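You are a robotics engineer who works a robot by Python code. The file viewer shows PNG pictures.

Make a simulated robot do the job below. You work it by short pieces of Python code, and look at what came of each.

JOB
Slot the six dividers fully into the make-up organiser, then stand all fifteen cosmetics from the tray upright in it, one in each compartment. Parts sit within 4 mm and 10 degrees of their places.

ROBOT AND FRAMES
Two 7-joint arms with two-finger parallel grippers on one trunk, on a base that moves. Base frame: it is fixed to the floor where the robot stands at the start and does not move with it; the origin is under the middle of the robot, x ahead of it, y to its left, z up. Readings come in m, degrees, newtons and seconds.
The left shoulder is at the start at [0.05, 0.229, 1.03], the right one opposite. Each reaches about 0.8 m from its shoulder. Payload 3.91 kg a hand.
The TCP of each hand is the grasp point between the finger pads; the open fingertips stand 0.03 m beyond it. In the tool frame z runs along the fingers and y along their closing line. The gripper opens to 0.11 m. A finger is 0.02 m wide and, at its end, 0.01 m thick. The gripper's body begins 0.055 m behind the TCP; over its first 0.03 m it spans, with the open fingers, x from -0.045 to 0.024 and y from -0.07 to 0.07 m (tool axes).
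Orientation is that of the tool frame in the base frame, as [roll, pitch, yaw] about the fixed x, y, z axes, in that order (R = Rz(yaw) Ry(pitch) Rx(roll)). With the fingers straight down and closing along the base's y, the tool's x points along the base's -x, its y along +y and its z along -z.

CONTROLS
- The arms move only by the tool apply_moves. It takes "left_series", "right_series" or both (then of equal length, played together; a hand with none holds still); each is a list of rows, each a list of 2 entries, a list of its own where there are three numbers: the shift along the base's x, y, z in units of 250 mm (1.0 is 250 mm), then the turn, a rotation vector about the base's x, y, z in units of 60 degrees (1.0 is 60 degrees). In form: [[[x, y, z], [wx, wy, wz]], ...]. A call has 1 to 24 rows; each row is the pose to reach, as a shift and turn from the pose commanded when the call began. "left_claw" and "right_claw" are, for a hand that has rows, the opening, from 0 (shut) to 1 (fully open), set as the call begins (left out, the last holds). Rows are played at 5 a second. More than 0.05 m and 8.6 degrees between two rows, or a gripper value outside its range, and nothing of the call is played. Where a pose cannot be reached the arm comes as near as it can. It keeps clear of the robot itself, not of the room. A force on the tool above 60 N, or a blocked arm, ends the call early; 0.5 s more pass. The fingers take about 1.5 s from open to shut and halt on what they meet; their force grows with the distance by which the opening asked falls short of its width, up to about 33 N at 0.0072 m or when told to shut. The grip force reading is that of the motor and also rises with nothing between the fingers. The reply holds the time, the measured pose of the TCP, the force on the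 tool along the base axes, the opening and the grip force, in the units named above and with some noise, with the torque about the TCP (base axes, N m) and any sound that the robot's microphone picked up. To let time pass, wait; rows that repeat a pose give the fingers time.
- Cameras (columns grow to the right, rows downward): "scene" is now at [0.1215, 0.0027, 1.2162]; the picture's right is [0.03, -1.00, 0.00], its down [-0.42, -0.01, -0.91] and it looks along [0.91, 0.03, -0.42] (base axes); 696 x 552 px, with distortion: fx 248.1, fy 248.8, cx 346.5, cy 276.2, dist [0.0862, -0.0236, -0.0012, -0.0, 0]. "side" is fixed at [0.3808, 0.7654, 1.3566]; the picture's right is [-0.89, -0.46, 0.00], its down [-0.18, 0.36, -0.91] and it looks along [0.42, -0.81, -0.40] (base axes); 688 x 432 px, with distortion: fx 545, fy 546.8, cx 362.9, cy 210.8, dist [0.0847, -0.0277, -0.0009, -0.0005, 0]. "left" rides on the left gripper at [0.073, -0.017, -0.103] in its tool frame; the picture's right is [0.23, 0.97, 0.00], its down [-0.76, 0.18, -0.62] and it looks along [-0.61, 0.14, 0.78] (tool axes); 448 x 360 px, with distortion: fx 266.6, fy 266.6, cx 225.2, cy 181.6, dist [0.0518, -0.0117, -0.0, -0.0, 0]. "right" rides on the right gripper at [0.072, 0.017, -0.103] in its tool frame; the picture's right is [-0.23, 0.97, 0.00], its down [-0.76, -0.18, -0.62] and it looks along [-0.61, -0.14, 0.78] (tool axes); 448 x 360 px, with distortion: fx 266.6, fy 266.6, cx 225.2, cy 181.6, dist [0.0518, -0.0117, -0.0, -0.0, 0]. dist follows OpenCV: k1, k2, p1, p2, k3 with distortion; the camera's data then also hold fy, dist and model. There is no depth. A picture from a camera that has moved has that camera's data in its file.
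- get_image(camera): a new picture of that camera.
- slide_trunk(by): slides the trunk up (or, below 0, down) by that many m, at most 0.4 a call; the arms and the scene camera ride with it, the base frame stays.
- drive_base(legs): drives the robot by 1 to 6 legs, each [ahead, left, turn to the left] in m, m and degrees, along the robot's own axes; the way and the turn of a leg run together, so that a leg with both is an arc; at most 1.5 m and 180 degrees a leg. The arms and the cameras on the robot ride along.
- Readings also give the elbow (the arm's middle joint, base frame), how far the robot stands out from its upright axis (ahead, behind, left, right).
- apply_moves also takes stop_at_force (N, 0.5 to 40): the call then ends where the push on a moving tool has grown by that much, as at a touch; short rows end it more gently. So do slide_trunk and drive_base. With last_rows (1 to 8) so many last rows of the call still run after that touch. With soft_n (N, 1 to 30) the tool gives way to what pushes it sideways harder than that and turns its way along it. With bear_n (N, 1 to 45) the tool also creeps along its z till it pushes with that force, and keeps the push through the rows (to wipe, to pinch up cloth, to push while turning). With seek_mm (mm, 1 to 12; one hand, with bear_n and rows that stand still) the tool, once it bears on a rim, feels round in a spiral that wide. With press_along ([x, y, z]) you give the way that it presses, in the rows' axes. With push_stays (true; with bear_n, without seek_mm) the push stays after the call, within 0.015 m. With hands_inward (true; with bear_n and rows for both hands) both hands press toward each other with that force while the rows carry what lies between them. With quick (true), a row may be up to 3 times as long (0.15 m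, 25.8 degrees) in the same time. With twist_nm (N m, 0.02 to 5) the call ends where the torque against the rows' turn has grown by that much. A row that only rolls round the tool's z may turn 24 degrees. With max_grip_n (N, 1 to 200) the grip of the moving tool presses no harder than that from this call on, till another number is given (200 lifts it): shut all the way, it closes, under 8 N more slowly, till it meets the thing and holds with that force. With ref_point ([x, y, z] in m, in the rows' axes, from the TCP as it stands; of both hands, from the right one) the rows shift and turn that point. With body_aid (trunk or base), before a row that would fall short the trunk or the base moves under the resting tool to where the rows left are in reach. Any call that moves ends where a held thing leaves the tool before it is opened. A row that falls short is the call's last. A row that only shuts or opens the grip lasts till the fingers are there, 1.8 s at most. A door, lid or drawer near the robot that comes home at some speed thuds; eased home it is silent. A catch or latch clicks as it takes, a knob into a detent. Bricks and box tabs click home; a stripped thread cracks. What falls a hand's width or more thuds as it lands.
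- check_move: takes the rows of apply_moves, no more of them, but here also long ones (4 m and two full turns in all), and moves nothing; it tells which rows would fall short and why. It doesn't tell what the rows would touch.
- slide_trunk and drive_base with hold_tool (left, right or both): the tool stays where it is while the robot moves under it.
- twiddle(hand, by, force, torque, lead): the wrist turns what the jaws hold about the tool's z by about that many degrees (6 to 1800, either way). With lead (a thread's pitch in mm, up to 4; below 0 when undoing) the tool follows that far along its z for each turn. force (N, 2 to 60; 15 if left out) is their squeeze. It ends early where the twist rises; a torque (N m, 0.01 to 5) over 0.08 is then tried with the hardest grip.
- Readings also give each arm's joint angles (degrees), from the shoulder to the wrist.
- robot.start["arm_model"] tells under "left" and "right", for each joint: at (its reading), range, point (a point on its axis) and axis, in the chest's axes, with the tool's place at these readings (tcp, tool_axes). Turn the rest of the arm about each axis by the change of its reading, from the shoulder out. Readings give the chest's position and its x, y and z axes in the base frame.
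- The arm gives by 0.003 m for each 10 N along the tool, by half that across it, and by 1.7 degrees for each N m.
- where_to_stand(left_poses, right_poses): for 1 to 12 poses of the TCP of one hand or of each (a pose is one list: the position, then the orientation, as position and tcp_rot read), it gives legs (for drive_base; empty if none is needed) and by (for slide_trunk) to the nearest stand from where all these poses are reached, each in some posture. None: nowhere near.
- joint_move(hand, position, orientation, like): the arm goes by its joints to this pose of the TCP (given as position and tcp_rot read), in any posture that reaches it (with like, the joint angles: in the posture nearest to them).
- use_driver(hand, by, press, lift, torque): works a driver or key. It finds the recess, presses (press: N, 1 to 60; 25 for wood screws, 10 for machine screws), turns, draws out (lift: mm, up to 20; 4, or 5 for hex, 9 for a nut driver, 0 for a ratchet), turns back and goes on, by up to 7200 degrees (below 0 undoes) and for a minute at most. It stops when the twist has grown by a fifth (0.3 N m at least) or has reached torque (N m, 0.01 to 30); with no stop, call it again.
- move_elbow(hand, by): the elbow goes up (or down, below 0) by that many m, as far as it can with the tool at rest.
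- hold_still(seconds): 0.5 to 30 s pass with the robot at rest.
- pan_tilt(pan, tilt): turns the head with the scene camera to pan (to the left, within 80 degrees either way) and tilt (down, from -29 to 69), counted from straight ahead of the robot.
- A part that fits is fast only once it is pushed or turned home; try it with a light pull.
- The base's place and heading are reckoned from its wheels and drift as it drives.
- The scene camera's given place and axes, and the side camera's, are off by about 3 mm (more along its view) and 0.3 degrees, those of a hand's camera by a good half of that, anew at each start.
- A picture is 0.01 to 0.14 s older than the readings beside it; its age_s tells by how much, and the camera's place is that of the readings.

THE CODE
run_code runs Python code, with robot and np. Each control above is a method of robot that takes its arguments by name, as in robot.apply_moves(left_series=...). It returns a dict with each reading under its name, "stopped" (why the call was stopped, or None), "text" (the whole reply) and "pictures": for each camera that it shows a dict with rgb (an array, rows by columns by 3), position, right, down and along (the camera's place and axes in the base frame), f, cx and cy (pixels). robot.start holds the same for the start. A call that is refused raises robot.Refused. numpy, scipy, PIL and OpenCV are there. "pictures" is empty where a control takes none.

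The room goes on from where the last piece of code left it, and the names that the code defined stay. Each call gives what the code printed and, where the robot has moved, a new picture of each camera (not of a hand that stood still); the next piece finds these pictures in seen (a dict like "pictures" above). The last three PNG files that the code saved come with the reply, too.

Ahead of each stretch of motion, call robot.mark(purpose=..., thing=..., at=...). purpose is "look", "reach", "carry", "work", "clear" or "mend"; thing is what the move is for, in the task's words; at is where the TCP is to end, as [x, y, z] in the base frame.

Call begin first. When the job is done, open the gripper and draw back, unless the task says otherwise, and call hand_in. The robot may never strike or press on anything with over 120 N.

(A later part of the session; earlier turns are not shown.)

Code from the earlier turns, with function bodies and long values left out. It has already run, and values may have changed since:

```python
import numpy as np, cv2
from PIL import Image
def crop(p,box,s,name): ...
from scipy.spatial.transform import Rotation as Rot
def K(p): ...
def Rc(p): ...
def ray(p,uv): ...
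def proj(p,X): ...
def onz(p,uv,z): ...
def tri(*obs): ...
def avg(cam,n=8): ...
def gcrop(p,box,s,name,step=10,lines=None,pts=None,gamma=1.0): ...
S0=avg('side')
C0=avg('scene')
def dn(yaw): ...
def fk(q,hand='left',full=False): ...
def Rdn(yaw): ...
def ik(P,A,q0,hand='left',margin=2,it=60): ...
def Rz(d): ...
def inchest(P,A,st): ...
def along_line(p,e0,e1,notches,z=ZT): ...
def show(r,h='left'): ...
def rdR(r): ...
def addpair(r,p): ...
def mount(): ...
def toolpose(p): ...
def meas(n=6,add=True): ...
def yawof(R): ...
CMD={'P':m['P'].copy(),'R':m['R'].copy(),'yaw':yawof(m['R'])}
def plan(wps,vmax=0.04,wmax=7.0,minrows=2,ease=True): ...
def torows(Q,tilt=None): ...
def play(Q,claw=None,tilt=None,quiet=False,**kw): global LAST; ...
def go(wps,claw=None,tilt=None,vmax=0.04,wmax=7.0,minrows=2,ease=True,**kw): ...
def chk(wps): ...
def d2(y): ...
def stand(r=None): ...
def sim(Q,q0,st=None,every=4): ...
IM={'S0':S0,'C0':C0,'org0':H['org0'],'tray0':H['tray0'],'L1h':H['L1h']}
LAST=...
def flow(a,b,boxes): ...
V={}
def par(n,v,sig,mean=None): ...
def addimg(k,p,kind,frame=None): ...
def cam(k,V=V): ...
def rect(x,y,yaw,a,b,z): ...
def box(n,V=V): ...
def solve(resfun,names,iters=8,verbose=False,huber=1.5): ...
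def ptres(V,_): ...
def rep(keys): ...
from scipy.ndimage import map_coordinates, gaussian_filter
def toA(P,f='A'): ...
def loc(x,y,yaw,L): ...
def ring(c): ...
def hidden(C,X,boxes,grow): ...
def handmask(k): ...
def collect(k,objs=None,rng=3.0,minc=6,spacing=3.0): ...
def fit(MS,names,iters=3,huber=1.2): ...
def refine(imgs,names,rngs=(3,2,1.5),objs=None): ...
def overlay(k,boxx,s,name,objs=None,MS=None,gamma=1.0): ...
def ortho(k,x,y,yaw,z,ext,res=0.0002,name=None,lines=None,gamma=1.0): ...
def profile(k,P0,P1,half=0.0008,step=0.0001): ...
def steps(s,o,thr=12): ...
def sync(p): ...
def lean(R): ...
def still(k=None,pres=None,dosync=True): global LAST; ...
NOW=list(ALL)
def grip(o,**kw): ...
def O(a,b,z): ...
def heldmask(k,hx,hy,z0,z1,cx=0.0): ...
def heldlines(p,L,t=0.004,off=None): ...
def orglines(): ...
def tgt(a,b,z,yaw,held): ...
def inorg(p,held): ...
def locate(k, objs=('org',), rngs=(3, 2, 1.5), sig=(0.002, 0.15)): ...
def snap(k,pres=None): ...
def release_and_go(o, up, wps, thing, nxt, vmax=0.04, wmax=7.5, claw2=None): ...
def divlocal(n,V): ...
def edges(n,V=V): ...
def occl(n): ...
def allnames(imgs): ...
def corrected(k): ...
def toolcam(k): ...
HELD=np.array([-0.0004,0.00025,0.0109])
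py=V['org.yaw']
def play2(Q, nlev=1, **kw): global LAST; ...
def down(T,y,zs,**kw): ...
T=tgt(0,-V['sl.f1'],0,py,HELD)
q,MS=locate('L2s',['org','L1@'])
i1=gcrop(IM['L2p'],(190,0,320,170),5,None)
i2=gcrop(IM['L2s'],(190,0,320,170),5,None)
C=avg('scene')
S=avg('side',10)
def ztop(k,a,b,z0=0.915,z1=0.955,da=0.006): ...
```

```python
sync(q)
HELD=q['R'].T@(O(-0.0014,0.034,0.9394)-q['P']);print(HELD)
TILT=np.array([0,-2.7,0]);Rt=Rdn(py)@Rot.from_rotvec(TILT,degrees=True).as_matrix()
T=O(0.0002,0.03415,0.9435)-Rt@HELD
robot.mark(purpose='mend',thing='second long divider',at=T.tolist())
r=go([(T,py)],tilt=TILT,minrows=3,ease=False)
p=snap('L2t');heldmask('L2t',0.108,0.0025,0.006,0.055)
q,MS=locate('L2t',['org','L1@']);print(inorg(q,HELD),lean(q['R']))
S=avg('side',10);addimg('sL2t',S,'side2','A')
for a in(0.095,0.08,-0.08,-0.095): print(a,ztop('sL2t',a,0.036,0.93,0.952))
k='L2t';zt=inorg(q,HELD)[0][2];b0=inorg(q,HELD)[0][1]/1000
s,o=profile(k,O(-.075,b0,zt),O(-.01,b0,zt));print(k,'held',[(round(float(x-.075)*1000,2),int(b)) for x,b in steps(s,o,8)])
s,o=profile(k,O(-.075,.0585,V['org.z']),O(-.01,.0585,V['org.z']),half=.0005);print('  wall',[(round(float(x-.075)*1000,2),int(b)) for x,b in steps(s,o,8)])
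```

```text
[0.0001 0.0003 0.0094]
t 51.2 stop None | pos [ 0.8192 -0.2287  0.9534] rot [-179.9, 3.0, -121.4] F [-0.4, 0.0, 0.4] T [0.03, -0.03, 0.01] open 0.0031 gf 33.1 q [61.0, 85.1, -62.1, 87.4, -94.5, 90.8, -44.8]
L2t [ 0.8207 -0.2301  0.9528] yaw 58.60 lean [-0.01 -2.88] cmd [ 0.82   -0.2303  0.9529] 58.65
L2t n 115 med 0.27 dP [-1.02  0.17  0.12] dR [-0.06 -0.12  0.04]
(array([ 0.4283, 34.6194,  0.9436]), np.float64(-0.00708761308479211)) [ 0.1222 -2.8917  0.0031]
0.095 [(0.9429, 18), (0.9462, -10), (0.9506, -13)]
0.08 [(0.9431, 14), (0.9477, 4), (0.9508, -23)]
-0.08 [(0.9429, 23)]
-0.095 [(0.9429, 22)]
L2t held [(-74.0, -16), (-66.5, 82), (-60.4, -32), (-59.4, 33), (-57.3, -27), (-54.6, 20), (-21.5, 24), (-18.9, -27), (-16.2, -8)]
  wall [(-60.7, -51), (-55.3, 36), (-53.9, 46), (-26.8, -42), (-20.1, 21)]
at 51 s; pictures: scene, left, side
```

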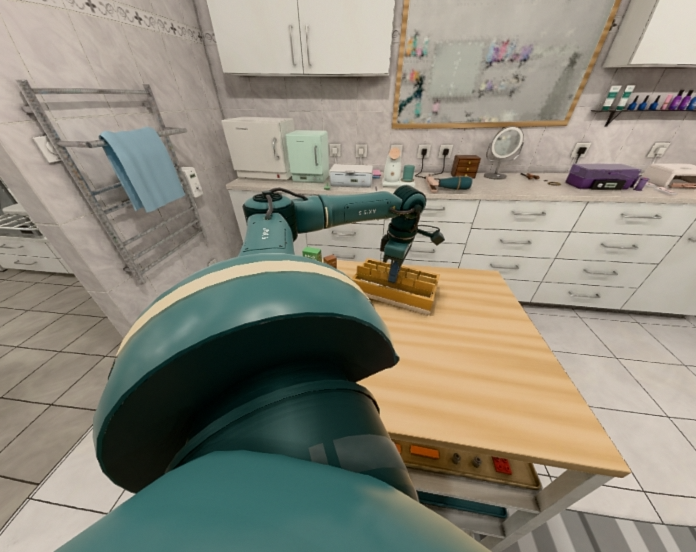

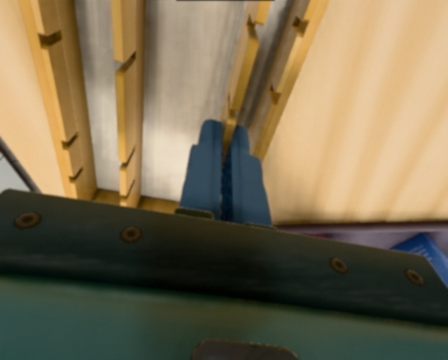

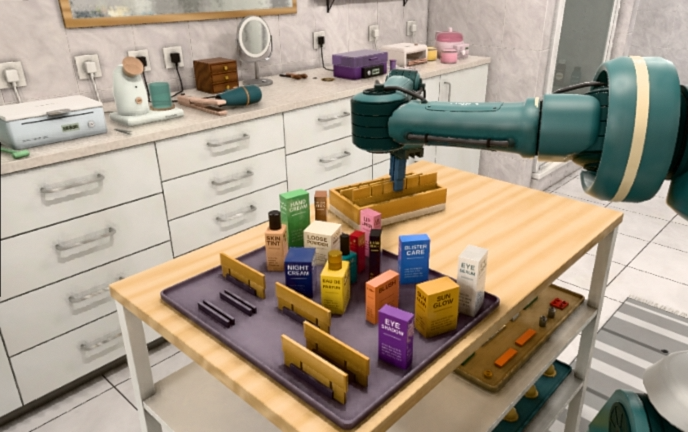

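```python
sync(q)
TILT=np.array([0,-2.87,0]);Rt=Rdn(py)@Rot.from_rotvec(TILT,degrees=True).as_matrix()
T=O(0.0003,0.0342,0.9227)-Rt@HELD
robot.mark(purpose='carry',thing='second long divider',at=T.tolist())
r=play([np.r_[T[:2],z,py] for z in np.arange(0.950,0.927,-0.003)],tilt=TILT,stop_at_force=6)
p=snap('L2u');heldmask('L2u',0.108,0.0025,0.006,0.055)
q,MS=locate('L2u',['org','L1@']);print(inorg(q,HELD),lean(q['R']))
S=avg('side',10);addimg('sL2u',S,'side2','A')
for a in(0.095,0.08,-0.08,-0.095): print(a,ztop('sL2u',a,0.036,0.912,0.945))
gcrop(S,(320,150,460,235),9,'b.png')
```

```text
t 52.5 stop stopped in row 4 (left hand): the force on the tool changed by as much as was asked; the commanded pose now lies on the row's line, as far along as the tool got | pos [ 0.82   -0.2289  0.95  ] rot [-179.7, 3.3, -121.3] F [-0.1, 0.9, -0.2] T [0.02, -0.01, -0.02] open 0.0031 gf 33.0 q [60.4, 84.8, -62.3, 87.4, -95.1, 90.3, -44.5]
L2u [ 0.82   -0.2297  0.9493] yaw 58.75 lean [ 0.23 -3.42] cmd [ 0.82   -0.2289  0.95  ] 58.65
L2u n 114 med 0.27 dP [-0.03 -0.57 -0.85] dR [-0.08 -0.09 -0.  ]
(array([ 0.3881, 34.1895,  0.939 ]), np.float64(0.10070881573533086)) [ 0.3572 -3.3919  0.0106]
0.095 [(0.943, 20)]
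0.08 [(0.9425, 21)]
-0.08 [(0.9232, 4), (0.9356, 24)]
-0.095 [(0.9348, 23)]
at 53 s; pictures: scene, left, side, b.png
```

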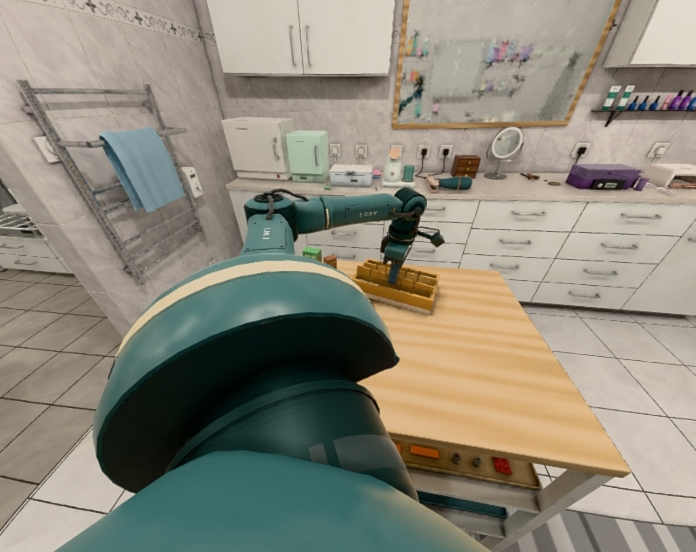

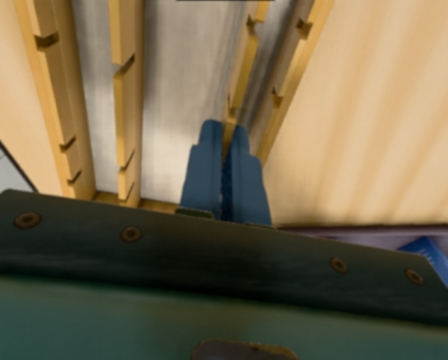

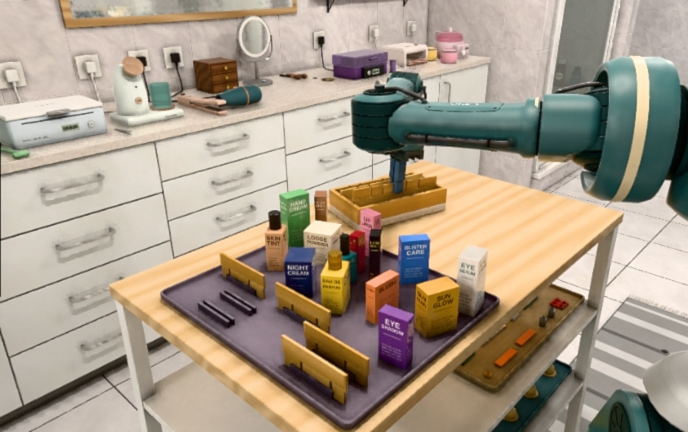

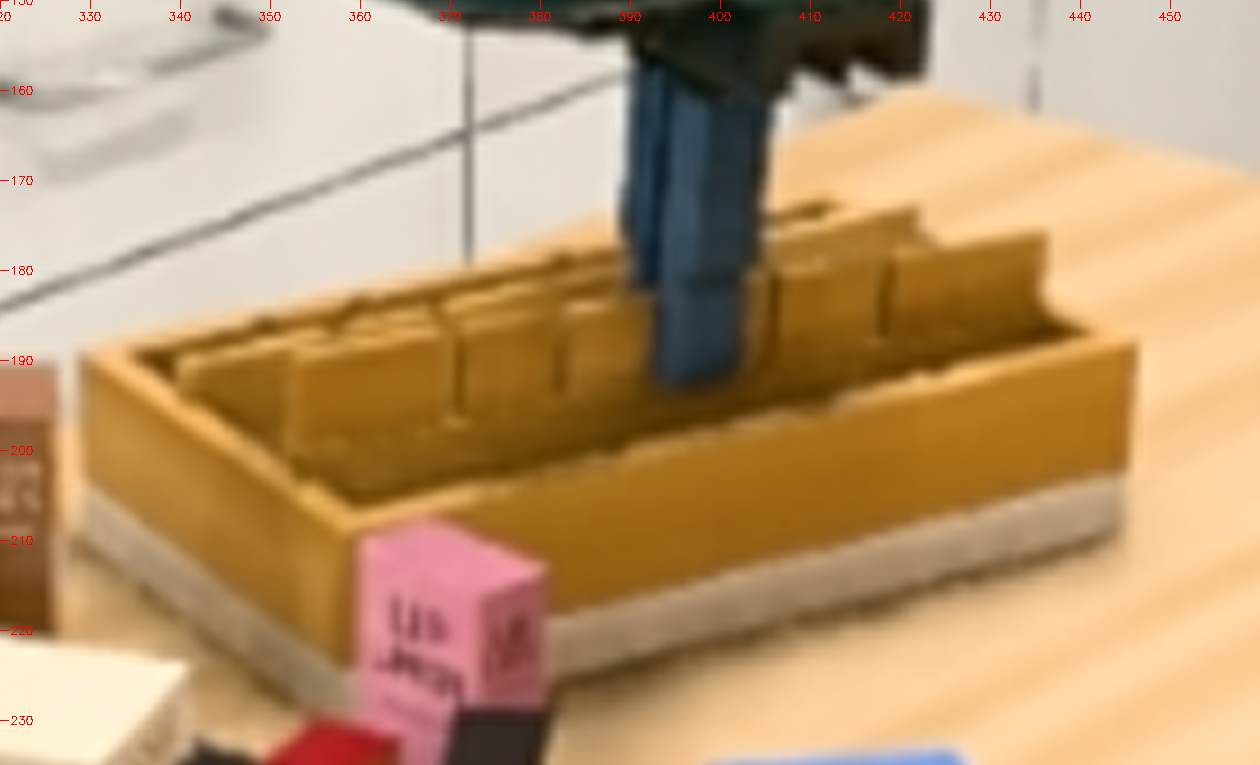

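```python
k='L2u';b0=0.0342
for zt,a0,a1 in((0.9368,-.075,-.045),(0.9383,-.035,-.012)):
    s,o=profile(k,O(a0,b0,zt),O(a1,b0,zt));print(k,'held',[(round(float(x+a0)*1000,2),int(b)) for x,b in steps(s,o,8)])
s,o=profile(k,O(-.075,.0585,V['org.z']),O(-.01,.0585,V['org.z']),half=.0005);print('  wall',[(round(float(x-.075)*1000,2),int(b)) for x,b in steps(s,o,8)])
ims=[ortho(kk,*box('org')[:3],zt,(-.075,-.005,.022,.048),0.00006) for kk,zt in(('L2p',0.9420),('L2t',0.9433),('L2u',0.9372))]
Image.fromarray(np.vstack(ims)).save('a.png')
# has the organiser moved? compare side pictures
print(flow(S0,S,[(446,190),(444,205),(330,204),(400,212),(358,222)]))
```

```text
L2u held [(-74.2, -15), (-66.3, 79), (-60.8, -39), (-59.7, 28), (-57.0, -19), (-53.8, 14)]
L2u held [(-27.3, -12), (-21.7, 23), (-19.4, -29)]
  wall [(-60.8, -58), (-55.4, 24), (-53.9, 69), (-26.8, -45), (-20.0, 21)]
[[ 0.2614 -0.1166]
 [ 0.0561  0.0516]
 [ 0.0954 -0.0229]
 [ 0.3587  0.1461]
 [ 0.0818 -0.2334]]
at 53 s; pictures: a.png
```

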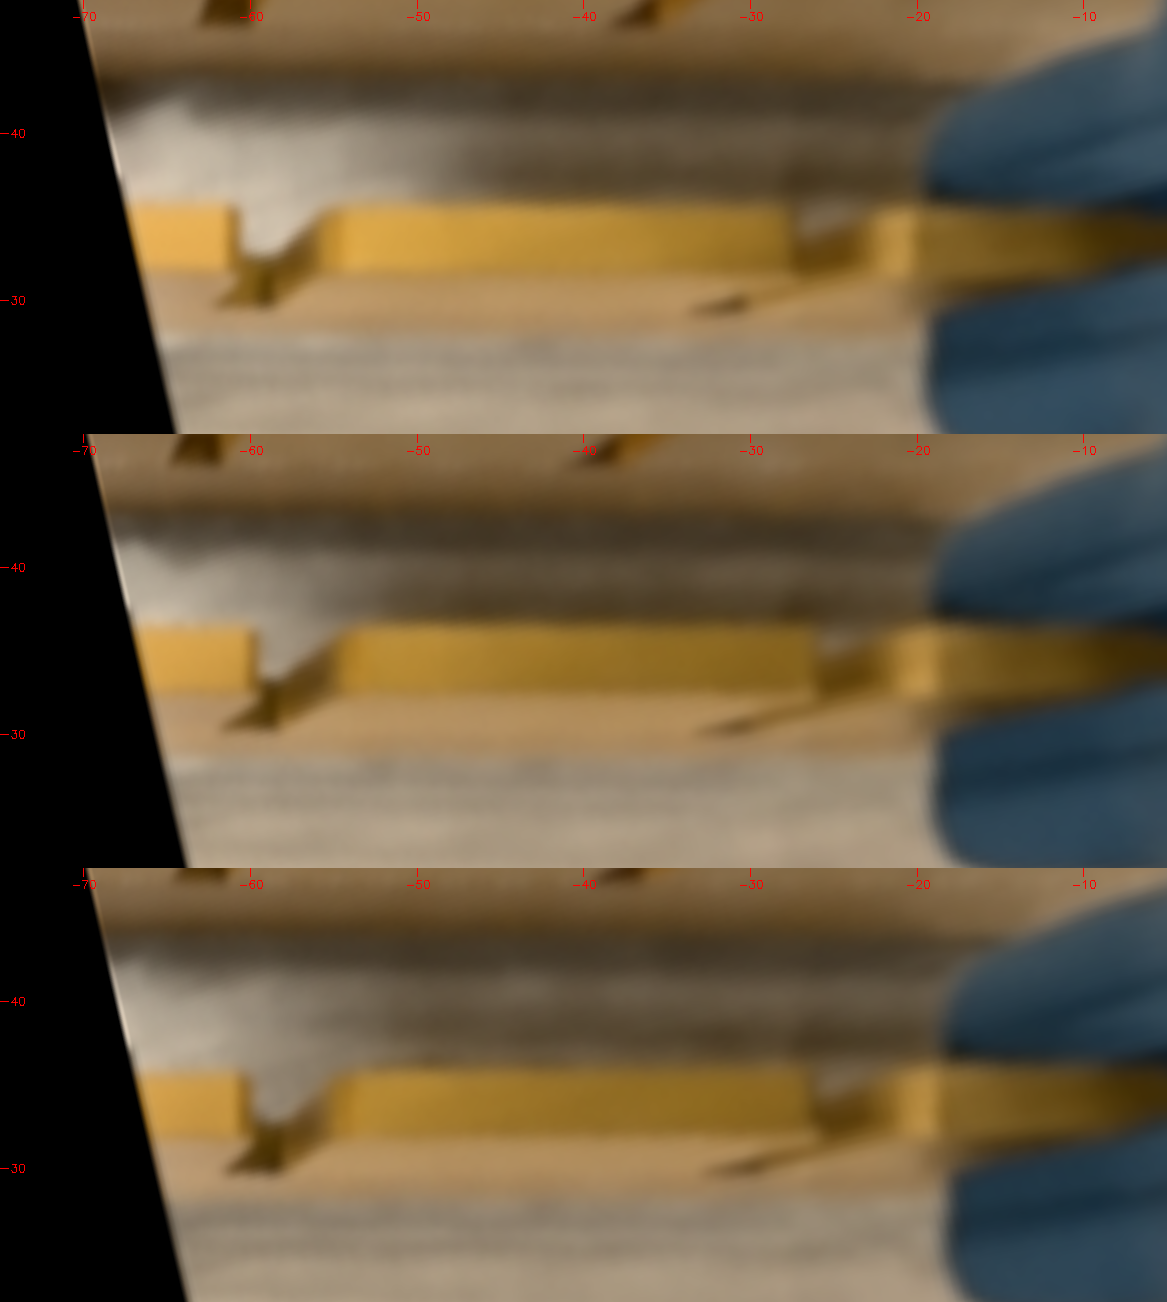

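```python
sync(q)
Hb=q['R'].T@(O(0.0019,0.0342,0.8953)-q['P']);INH=-2.47-lean(q['R'])[1];print(Hb,INH)
def playPR(PRs,**kw):
    global LAST
    rows=[[((P-CMD['P'])/0.25).tolist(),(Rot.from_matrix(R@CMD['R'].T).as_rotvec(degrees=True)/60).tolist()] for P,R in PRs]
    r=robot.apply_moves(left_series=rows,**kw);LAST=r;show(r)
    CMD.update(P=PRs[-1][0].copy(),R=PRs[-1][1])
    if r['stopped']: CMD['P'][2]=r['left_position'][2]
    return r
def dpose(a,phi,zb):
    R=Rdn(py)@Rot.from_rotvec([0,phi-INH,0],degrees=True).as_matrix();return O(a/1000,0.0342,zb)-R@Hb,R
robot.mark(purpose='mend',thing='second long divider',at=dpose(0,0,0.8787)[0].tolist())
r=playPR([dpose(0.6,-1.9,0.8965),dpose(-0.9,-1.3,0.8973)])
p=snap('L2v');heldmask('L2v',0.108,0.0025,0.006,0.055)
q,MS=locate('L2v',['org','L1@']);print(inorg(q,Hb),'pitch',lean(q['R'])[1]+INH)
S=avg('side',10);addimg('sL2v',S,'side2','A')
for a in(0.095,-0.095): print(a,ztop('sL2v',a,0.036,0.925,0.95))
s,o=profile('L2v',O(-.075,b0,.940),O(-.045,b0,.940));print('held',[(round(float(x-.075)*1000,2),int(b)) for x,b in steps(s,o,8)])
```

```text
[0.0012 0.0005 0.0531] 0.9218785593783361
t 53.4 stop None | pos [ 0.8205 -0.2313  0.9517] rot [179.5, 1.9, -121.3] F [1.0, 0.6, -0.2] T [0.06, -0.05, 0.04] open 0.0031 gf 32.9 q [60.6, 84.7, -61.8, 86.2, -93.5, 90.4, -45.6]
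L2v [ 0.8212 -0.2317  0.9521] yaw 58.81 lean [-0.59 -1.93] cmd [ 0.8194 -0.2319  0.9504] 58.75
L2v n 109 med 0.21 dP [-0.37 -0.35 -1.18] dR [-0.04 -0.   -0.07]
(array([-0.5894, 33.3934,  0.8978]), np.float64(0.08643549150338714)) pitch -0.9751141051457197
0.095 [(0.9437, 23), (0.9473, -10), (0.9493, -12)]
-0.095 [(0.9403, 25)]
held [(-72.3, -16), (-67.9, 88), (-62.1, -24), (-61.0, 22), (-56.8, -18), (-54.8, 12)]
at 53 s; pictures: scene, side
```

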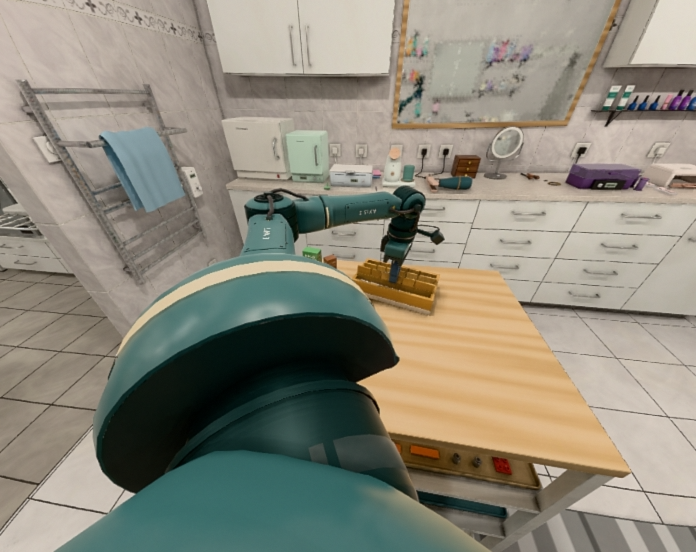

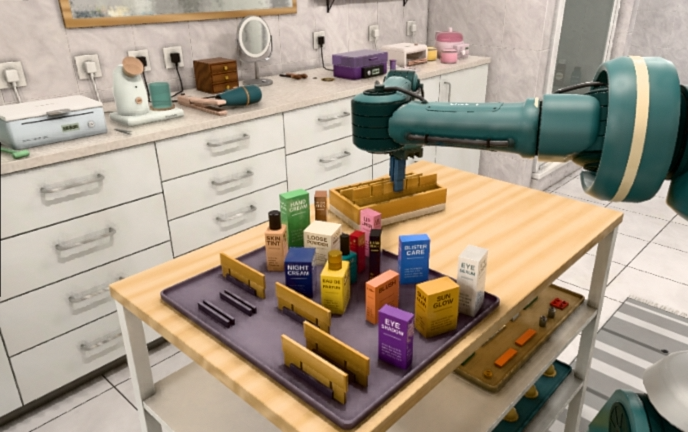

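```python
CMD['R']=CMD['R']@Rot.from_rotvec([-0.3,0,0],degrees=True).as_matrix()
CMD['P']=CMD['P']+Rz(py)@[0,-0.0002,0]
r=playPR([dpose(-0.9,-1.1,0.8955),dpose(-0.7,-0.7,0.8935),dpose(-0.4,-0.3,0.8912)]+[dpose(-0.2,-0.2,z) for z in np.arange(0.888,0.872,-0.003)],stop_at_force=7)
p=snap('L2w');heldmask('L2w',0.108,0.0025,0.006,0.055)
q,MS=locate('L2w',['org','L1@']);print(inorg(q,Hb),'pitch',lean(q['R'])[1]+INH)
S=avg('side',10);addimg('sL2w',S,'side2','A')
for a in(0.095,-0.095): print(a,ztop('sL2w',a,0.036,0.915,0.95))
gcrop(S,(320,150,460,235),9,'b.png')
```

```text
t 55.9 stop stopped in row 9 (left hand): the force on the tool changed by as much as was asked; the commanded pose now lies on the row's line, as far along as the tool got | pos [ 0.8197 -0.2297  0.9342] rot [179.8, 0.6, -121.3] F [-2.0, 1.4, 3.2] T [0.04, 0.07, -0.02] open 0.0031 gf 32.8 q [58.2, 85.4, -62.9, 86.4, -92.4, 85.7, -46.0]
L2w [ 0.8197 -0.2306  0.9319] yaw 58.81 lean [-0.22 -0.47] cmd [ 0.8203 -0.2304  0.9342] 58.75
L2w n 95 med 0.27 dP [0.47 0.06 0.67] dR [-0.01 -0.13 -0.13]
(array([-0.867 , 34.2901,  0.8794]), np.float64(0.024266920085565857)) pitch 0.3993068956453758
0.095 [(0.9225, 23), (0.926, -17), (0.9472, 10), (0.9495, -7)]
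-0.095 [(0.9235, 28)]
at 56 s; pictures: scene, left, side, b.png
```

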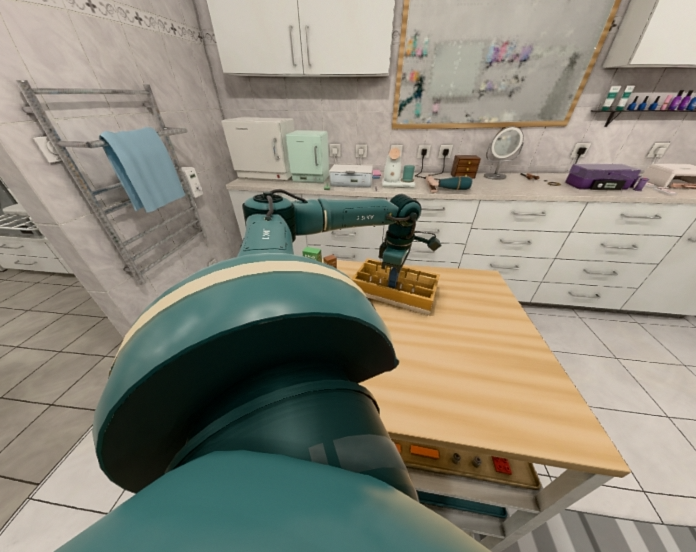

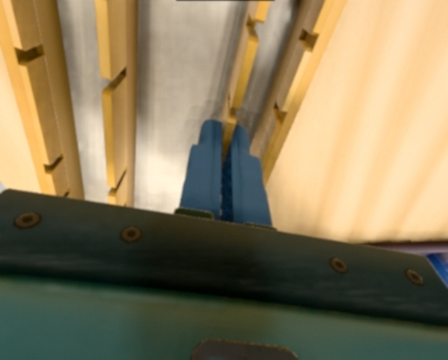

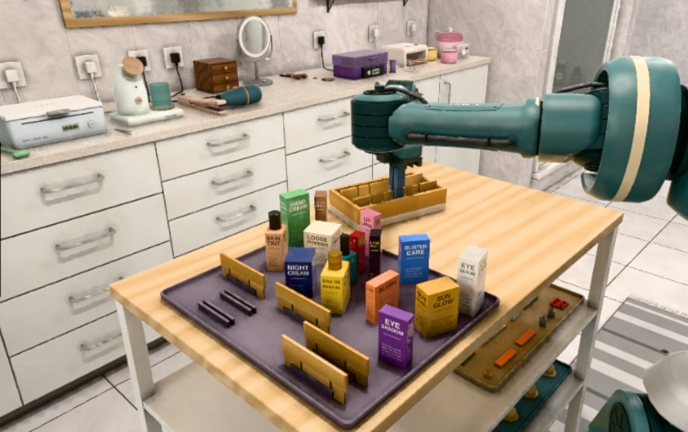

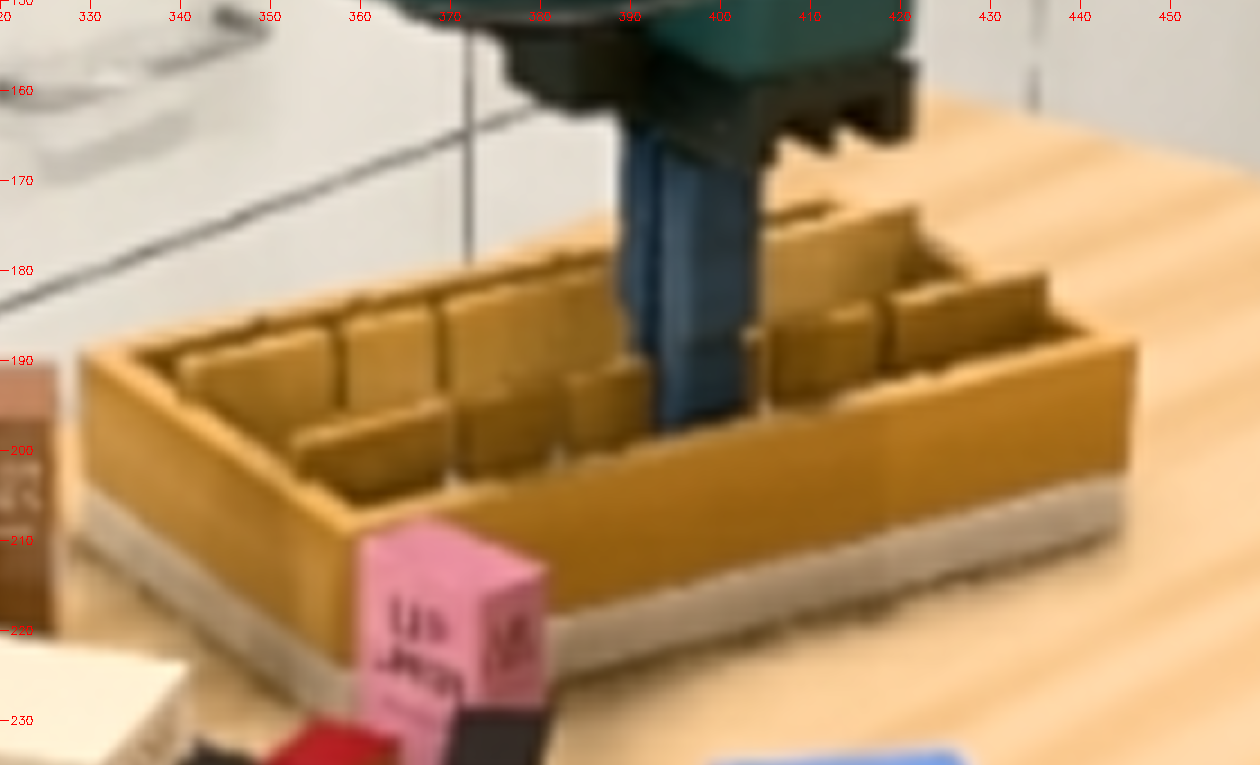

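```python
def oncol(tc,uv,x):
    d=ray(tc,uv);t=(x-tc['position'][0])/d[...,0];return tc['position']+d*np.array(t)[...,None]
def tortho(k,name=None,x=0.01,ext=(-.05,.05,-.06,.04),res=0.00012):
    tc=toolcam(k);y=np.arange(ext[0],ext[1],res);z=np.arange(ext[2],ext[3],res);Y,Z=np.meshgrid(y,z)
    u=proj(tc,np.stack([np.full_like(Y,x),Y,Z],-1).reshape(-1,3)).astype(np.float32)
    im=cv2.remap(tc['rgb'],u[:,0].reshape(Y.shape),u[:,1].reshape(Y.shape),cv2.INTER_CUBIC);im=(255*(im/255.)**0.6).astype(np.uint8)
    for t in range(-5,6):
        a=int((t/100-ext[0])/res);cv2.line(im,(a,0),(a,im.shape[0]),(255,80,80),1);cv2.putText(im,str(t*10),(a+2,12),0,.4,(255,0,0),1)
        b=int((t/100-ext[2])/res);cv2.line(im,(0,b),(im.shape[1],b),(255,80,80),1);cv2.putText(im,str(t*10),(2,b-2),0,.4,(255,0,0),1)
    if name: Image.fromarray(im).save(name)
tortho('L2o','a.png');tortho('L1h','b.png')
gcrop(C0,(90,120,300,260),6,'c.png',gamma=0.6)
```

```text
at 56 s; pictures: a.png, b.png, c.png
```

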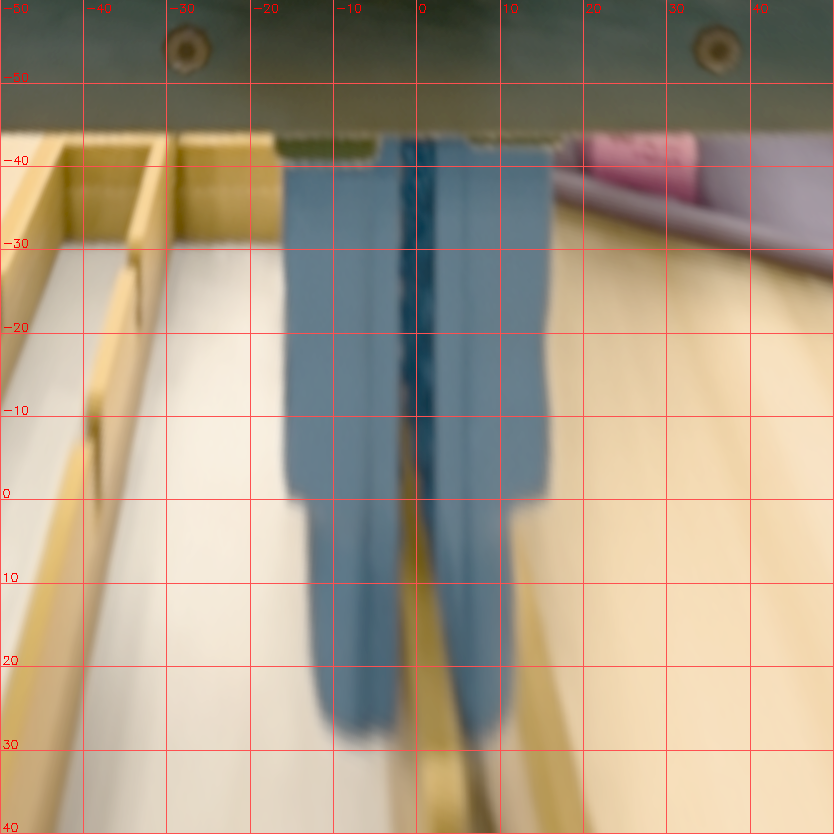

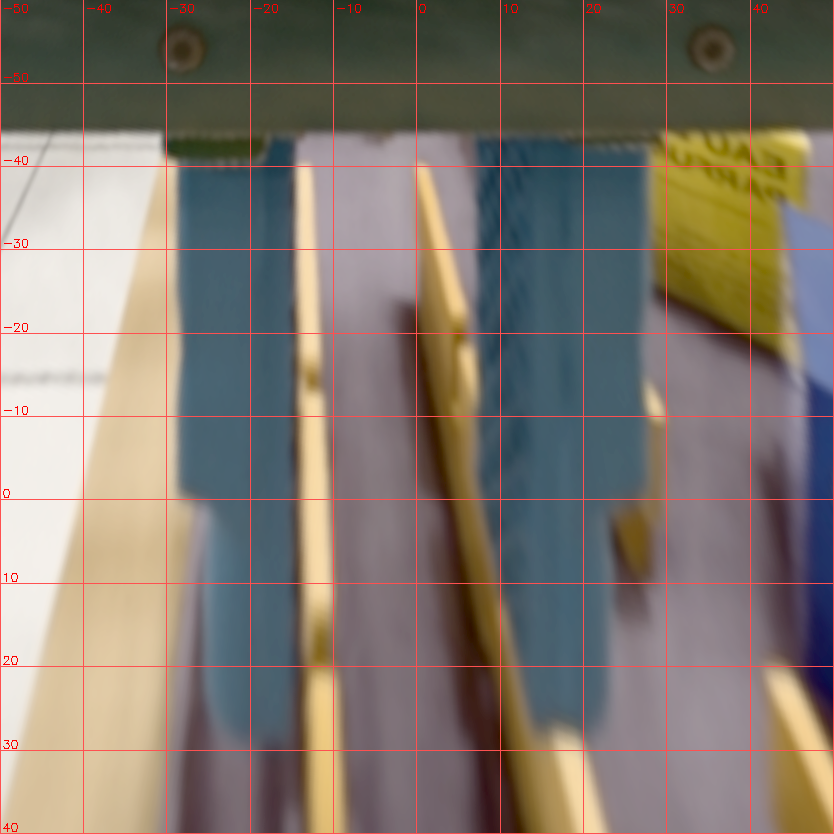

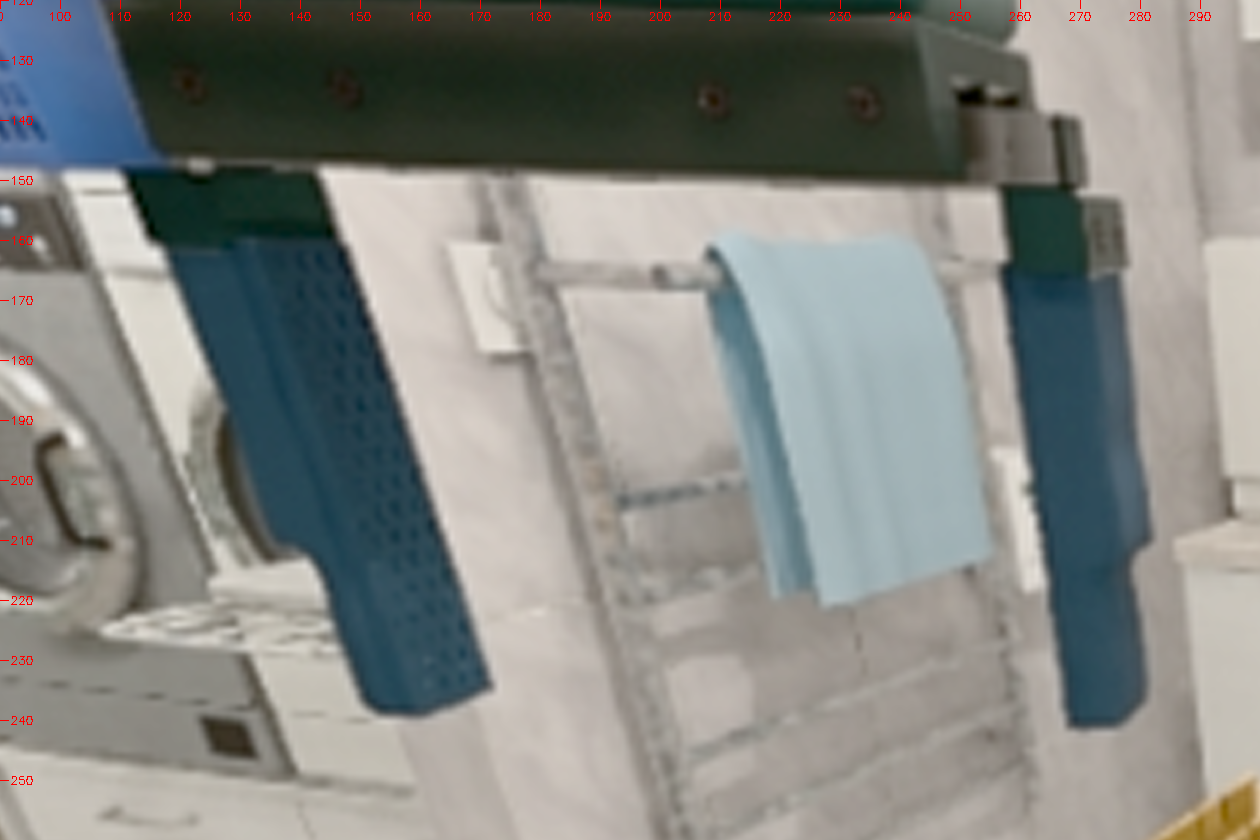

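```python
def pdist(A,B):
    # signed distance of two convex polygons (negative: overlap)
    best=-1e9
    for P_,Q_ in((A,B),(B,A)):
        c=P_.mean(0)
        for i in range(len(P_)):
            e=P_[(i+1)%len(P_)]-P_[i];n=np.array([e[1],-e[0]]);n/=np.linalg.norm(n)
            if n@(P_[i]-c)<0:n=-n
            best=max(best,((Q_-P_[i])@n).min())
    return best
def handboxes(P,y,o):
    B=[]
    for s in(1,-1):
        for th,z0 in((.0105,-.030),(.0145,0.0)):
            c=loc(P[0],P[1],y,[0,s*(o/2+th/2),0]);B.append((rect(c[0],c[1],y,.021,th,0)[:,:2],P[2]+z0))
    c=loc(P[0],P[1],y,[.0105,0,0]);B.append((rect(c[0],c[1],y,.069,.14,0)[:,:2],P[2]+.055))
    B.append((rect(P[0],P[1],y,.2,.2,0)[:,:2],P[2]+.085))
    return B
def clearance(P,y,o,objs):
    out=[]
    for n in objs:
        d=min([pdist(A,rect(*b[:5],0)[:,:2]) for A,z in handboxes(P,y,o) for b in occl(n) if b[6]>z-0.002]+[1]);out.append((round(float(d)*1000,1),n))
    return sorted(out)[:3]
par('L2@.c',0.03415,.0006);par('L2@.d',0,.001);NOW.append('L2@')
for n in('S1','S2','S3','S4'):
    print(n,clearance([V[n+'.x'],V[n+'.y'],.917],165.8,.024,[o for o in NOW if o!=n]))
sync(q);CMD['P'][2]=0.932
def dgrasp(n): return np.array([V[n+'.x'],V[n+'.y'],V['dv.z']+0.008]),(V[n+'.yaw']-165.8+90)%180-90+165.8
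G,gy=dgrasp('S1');P=CMD['P'].copy()
wp=[(P+[0.005,0.02,0.105],py+6),([0.875,-0.03,1.05],112),(G+[-0.003,-0.015,0.105],gy-4),(G+[0,0,0.05],gy),(G,gy)]
r=release_and_go(0.018,0.04,wp,'second long divider','first short divider',vmax=0.035,claw2=0.024)
p=snap('S1g')
q,MS=locate('S1g',['S1','night','tint'])
print('divider in tool',q['R'].T@(np.array([V['S1.x'],V['S1.y'],V['dv.z']])-q['P']),yawof(q['R'])-gy,lean(q['R']))
overlay('S1g',(120,0,448,240),4,'a.png',MS=MS)
S=avg('side',10);addimg('sS1g',S,'side2','A')
for a in(0.095,-0.095): print(a,ztop('sS1g',a,0.036,0.915,0.935),ztop('sS1g',a,-0.0193,0.915,0.935))
```

```text
S1 [(34.7, 'tint'), (54.1, 'night'), (65.9, 'hand')]
S2 [(11.5, 'parfum'), (38.6, 'S3'), (39.0, 'night')]
S3 [(15.2, 'S4'), (26.0, 'shadow'), (38.6, 'S2')]
S4 [(15.2, 'S3'), (51.5, 'S2'), (64.1, 'shadow')]
t 61.4 stop None | pos [0.9247 0.1622 0.916 ] rot [-180.0, 0.3, -14.3] F [-0.8, -0.6, -0.3] T [0.02, -0.01, -0.03] open 0.0239 gf 0.1 q [78.0, 121.8, -101.8, 65.8, -74.6, 73.2, 1.5]
S1g [0.9249 0.162  0.9156] yaw 165.75 lean [-0.11 -0.17] cmd [0.9249 0.1608 0.9166] 165.61
S1g n 43 med 0.22 dP [ 0.46 -0.42 -0.71] dR [-0.    0.01  0.02]
divider in tool [-0.0003  0.0009  0.0062] 0.16001343883101526 [-0.1163 -0.1744 -0.0002]
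0.095 [(0.9226, 24), (0.9261, -15)] [(0.9221, 17), (0.9258, -28), (0.9302, 34)]
-0.095 [(0.9156, 3), (0.9234, 27)] [(0.9231, 21)]
at 61 s; pictures: scene, left, side, a.png
```

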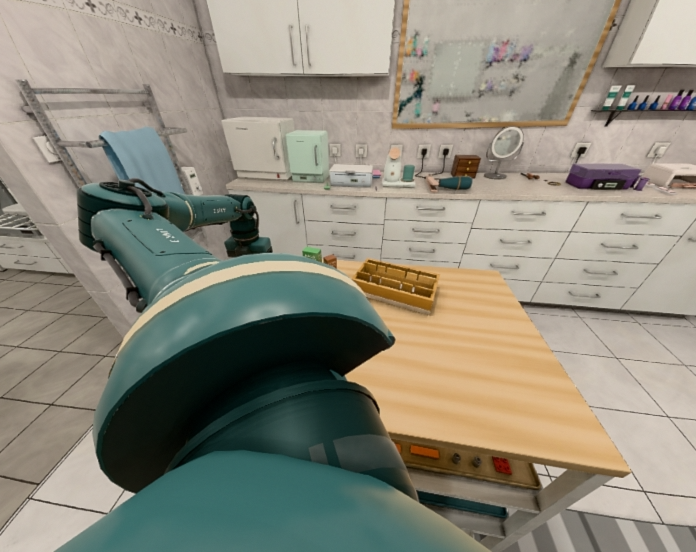

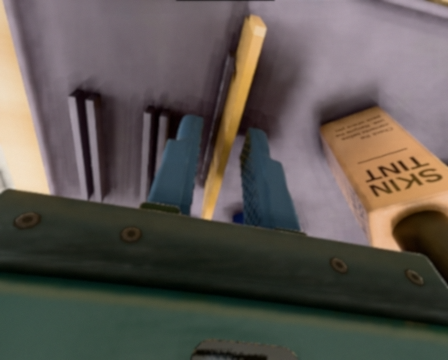

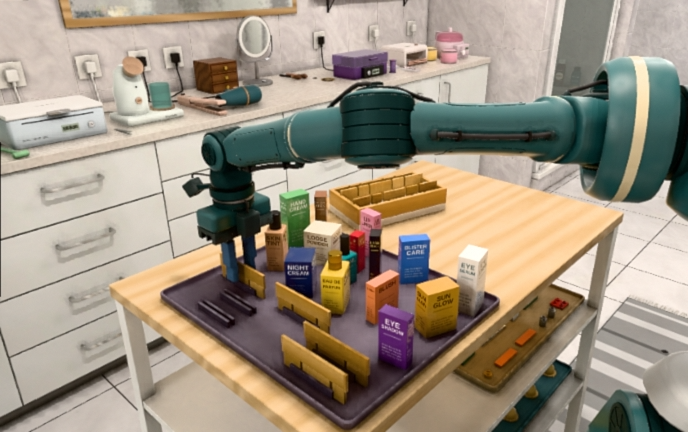

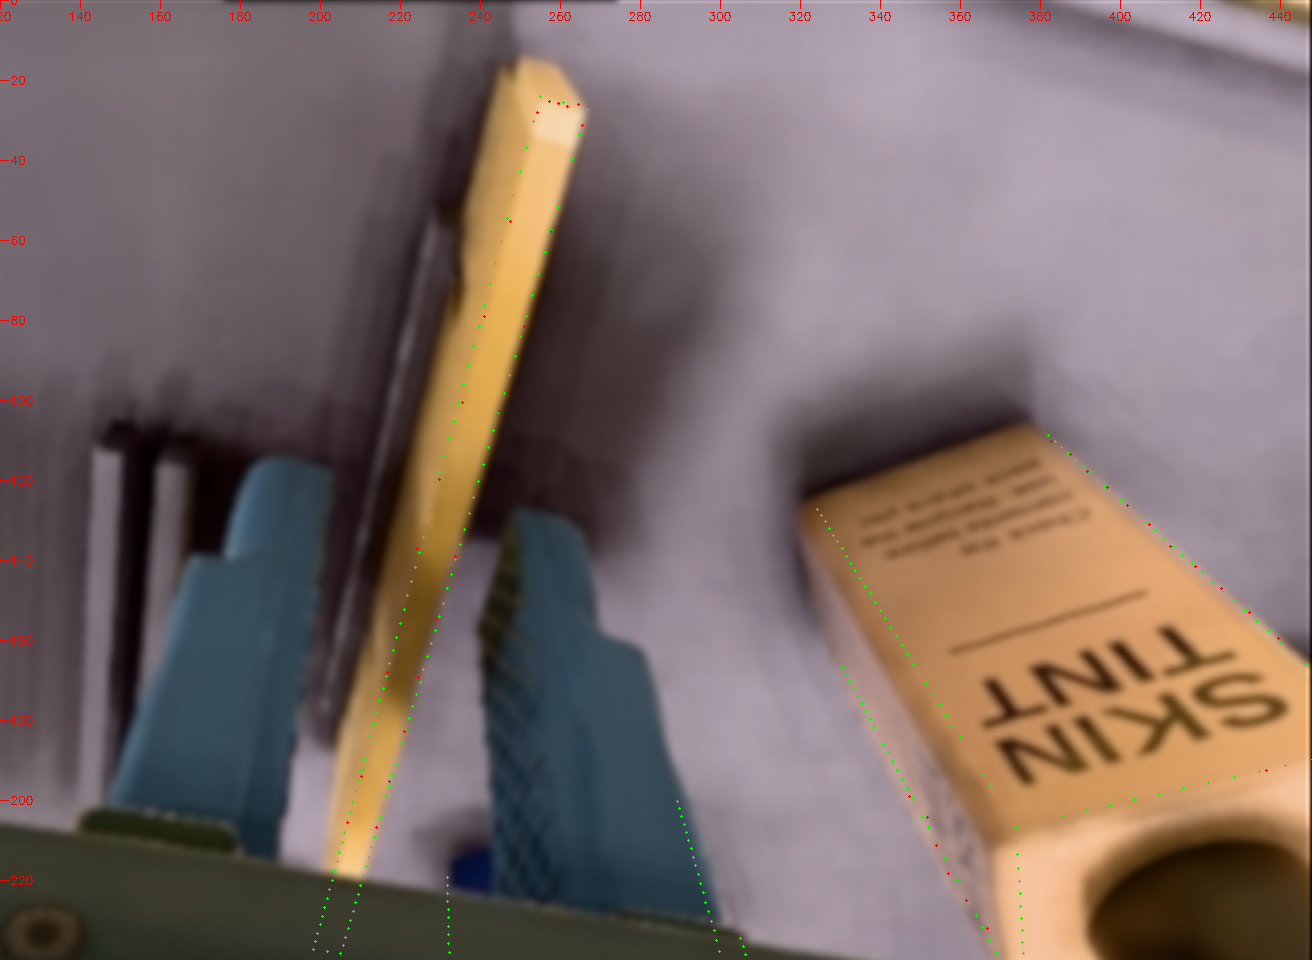

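```python
HELD=q['R'].T@(np.array([V['S1.x'],V['S1.y'],V['dv.z']])-q['P']);HELD[1]=0.00025;PICKLEAN=lean(q['R'])
r=grip(0);sync(q);NOW.remove('S1')
G=CMD['P'].copy();py=V['org.yaw']-90;A_=V['sl.a3']
Hv=tgt(A_,0,0.981,py,HELD)
wp=[(G+[0,0,0.035],CMD['yaw']),(G+[0,0,0.115],CMD['yaw']-10),([0.89,-0.03,1.06],75),([0.835,-0.24,1.04],py+22),(Hv,py)]
chk(wp)
robot.mark(purpose='carry',thing='first short divider',at=O(A_,0,0.929).tolist())
r=go(wp,vmax=0.035,wmax=8.2)
p=snap('S1o');heldmask('S1o',0.06,0.0025,0.006,0.051)
q,MS=locate('S1o',['org','L1@','L2@']);print(inorg(q,HELD),lean(q['R']))
overlay('S1o',(40,0,448,240),3.2,'a.png',MS=MS)
```

```text
t 62.2 stop None | pos [0.9248 0.1623 0.9161] rot [179.9, 0.2, -14.3] F [0.2, 0.0, 0.5] T [-0.04, -0.01, 0.02] open 0.0031 gf 32.4 q [78.1, 121.9, -101.7, 65.7, -74.5, 73.2, 1.4]
24 left hand would fall short: row 22, 23, 24 (row 22: joint 2, 7 at its end (1 is at the shoulder); short by 0.002 m and 32.0 degrees; another posture of the arm reaches the last pose; with body_aid the robot looks for a place from which the rows are in reach)
t 65.5 stop None | pos [ 0.8884 -0.0301  1.0619] rot [-179.8, 0.0, -104.9] F [-0.8, 0.9, -0.9] T [0.0, 0.0, 0.02] open 0.0031 gf 33.3 q [66.2, 113.3, -62.3, 83.7, -81.5, 96.4, -57.0]
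t 68.6 stop None | pos [ 0.818  -0.2964  0.983 ] rot [179.9, 0.3, 148.5] F [-0.6, 0.5, 0.7] T [0.02, -0.03, -0.01] open 0.0031 gf 33.3 q [64.8, 72.2, -54.6, 76.2, -100.3, 98.9, -135.8]
S1o [ 0.8175 -0.2972  0.9827] yaw -31.41 lean [-0.16 -0.29] cmd [ 0.8189 -0.2969  0.981 ] -31.35
S1o n 266 med 0.16 dP [-0.12 -0.02 -0.91] dR [-0.14 -0.25 -0.03]
(array([-58.3899,   0.9882,   0.9755]), np.float64(-0.08801818137365558)) [-0.1694 -0.5693 -0.0008]
at 69 s; pictures: scene, left, side, a.png
```

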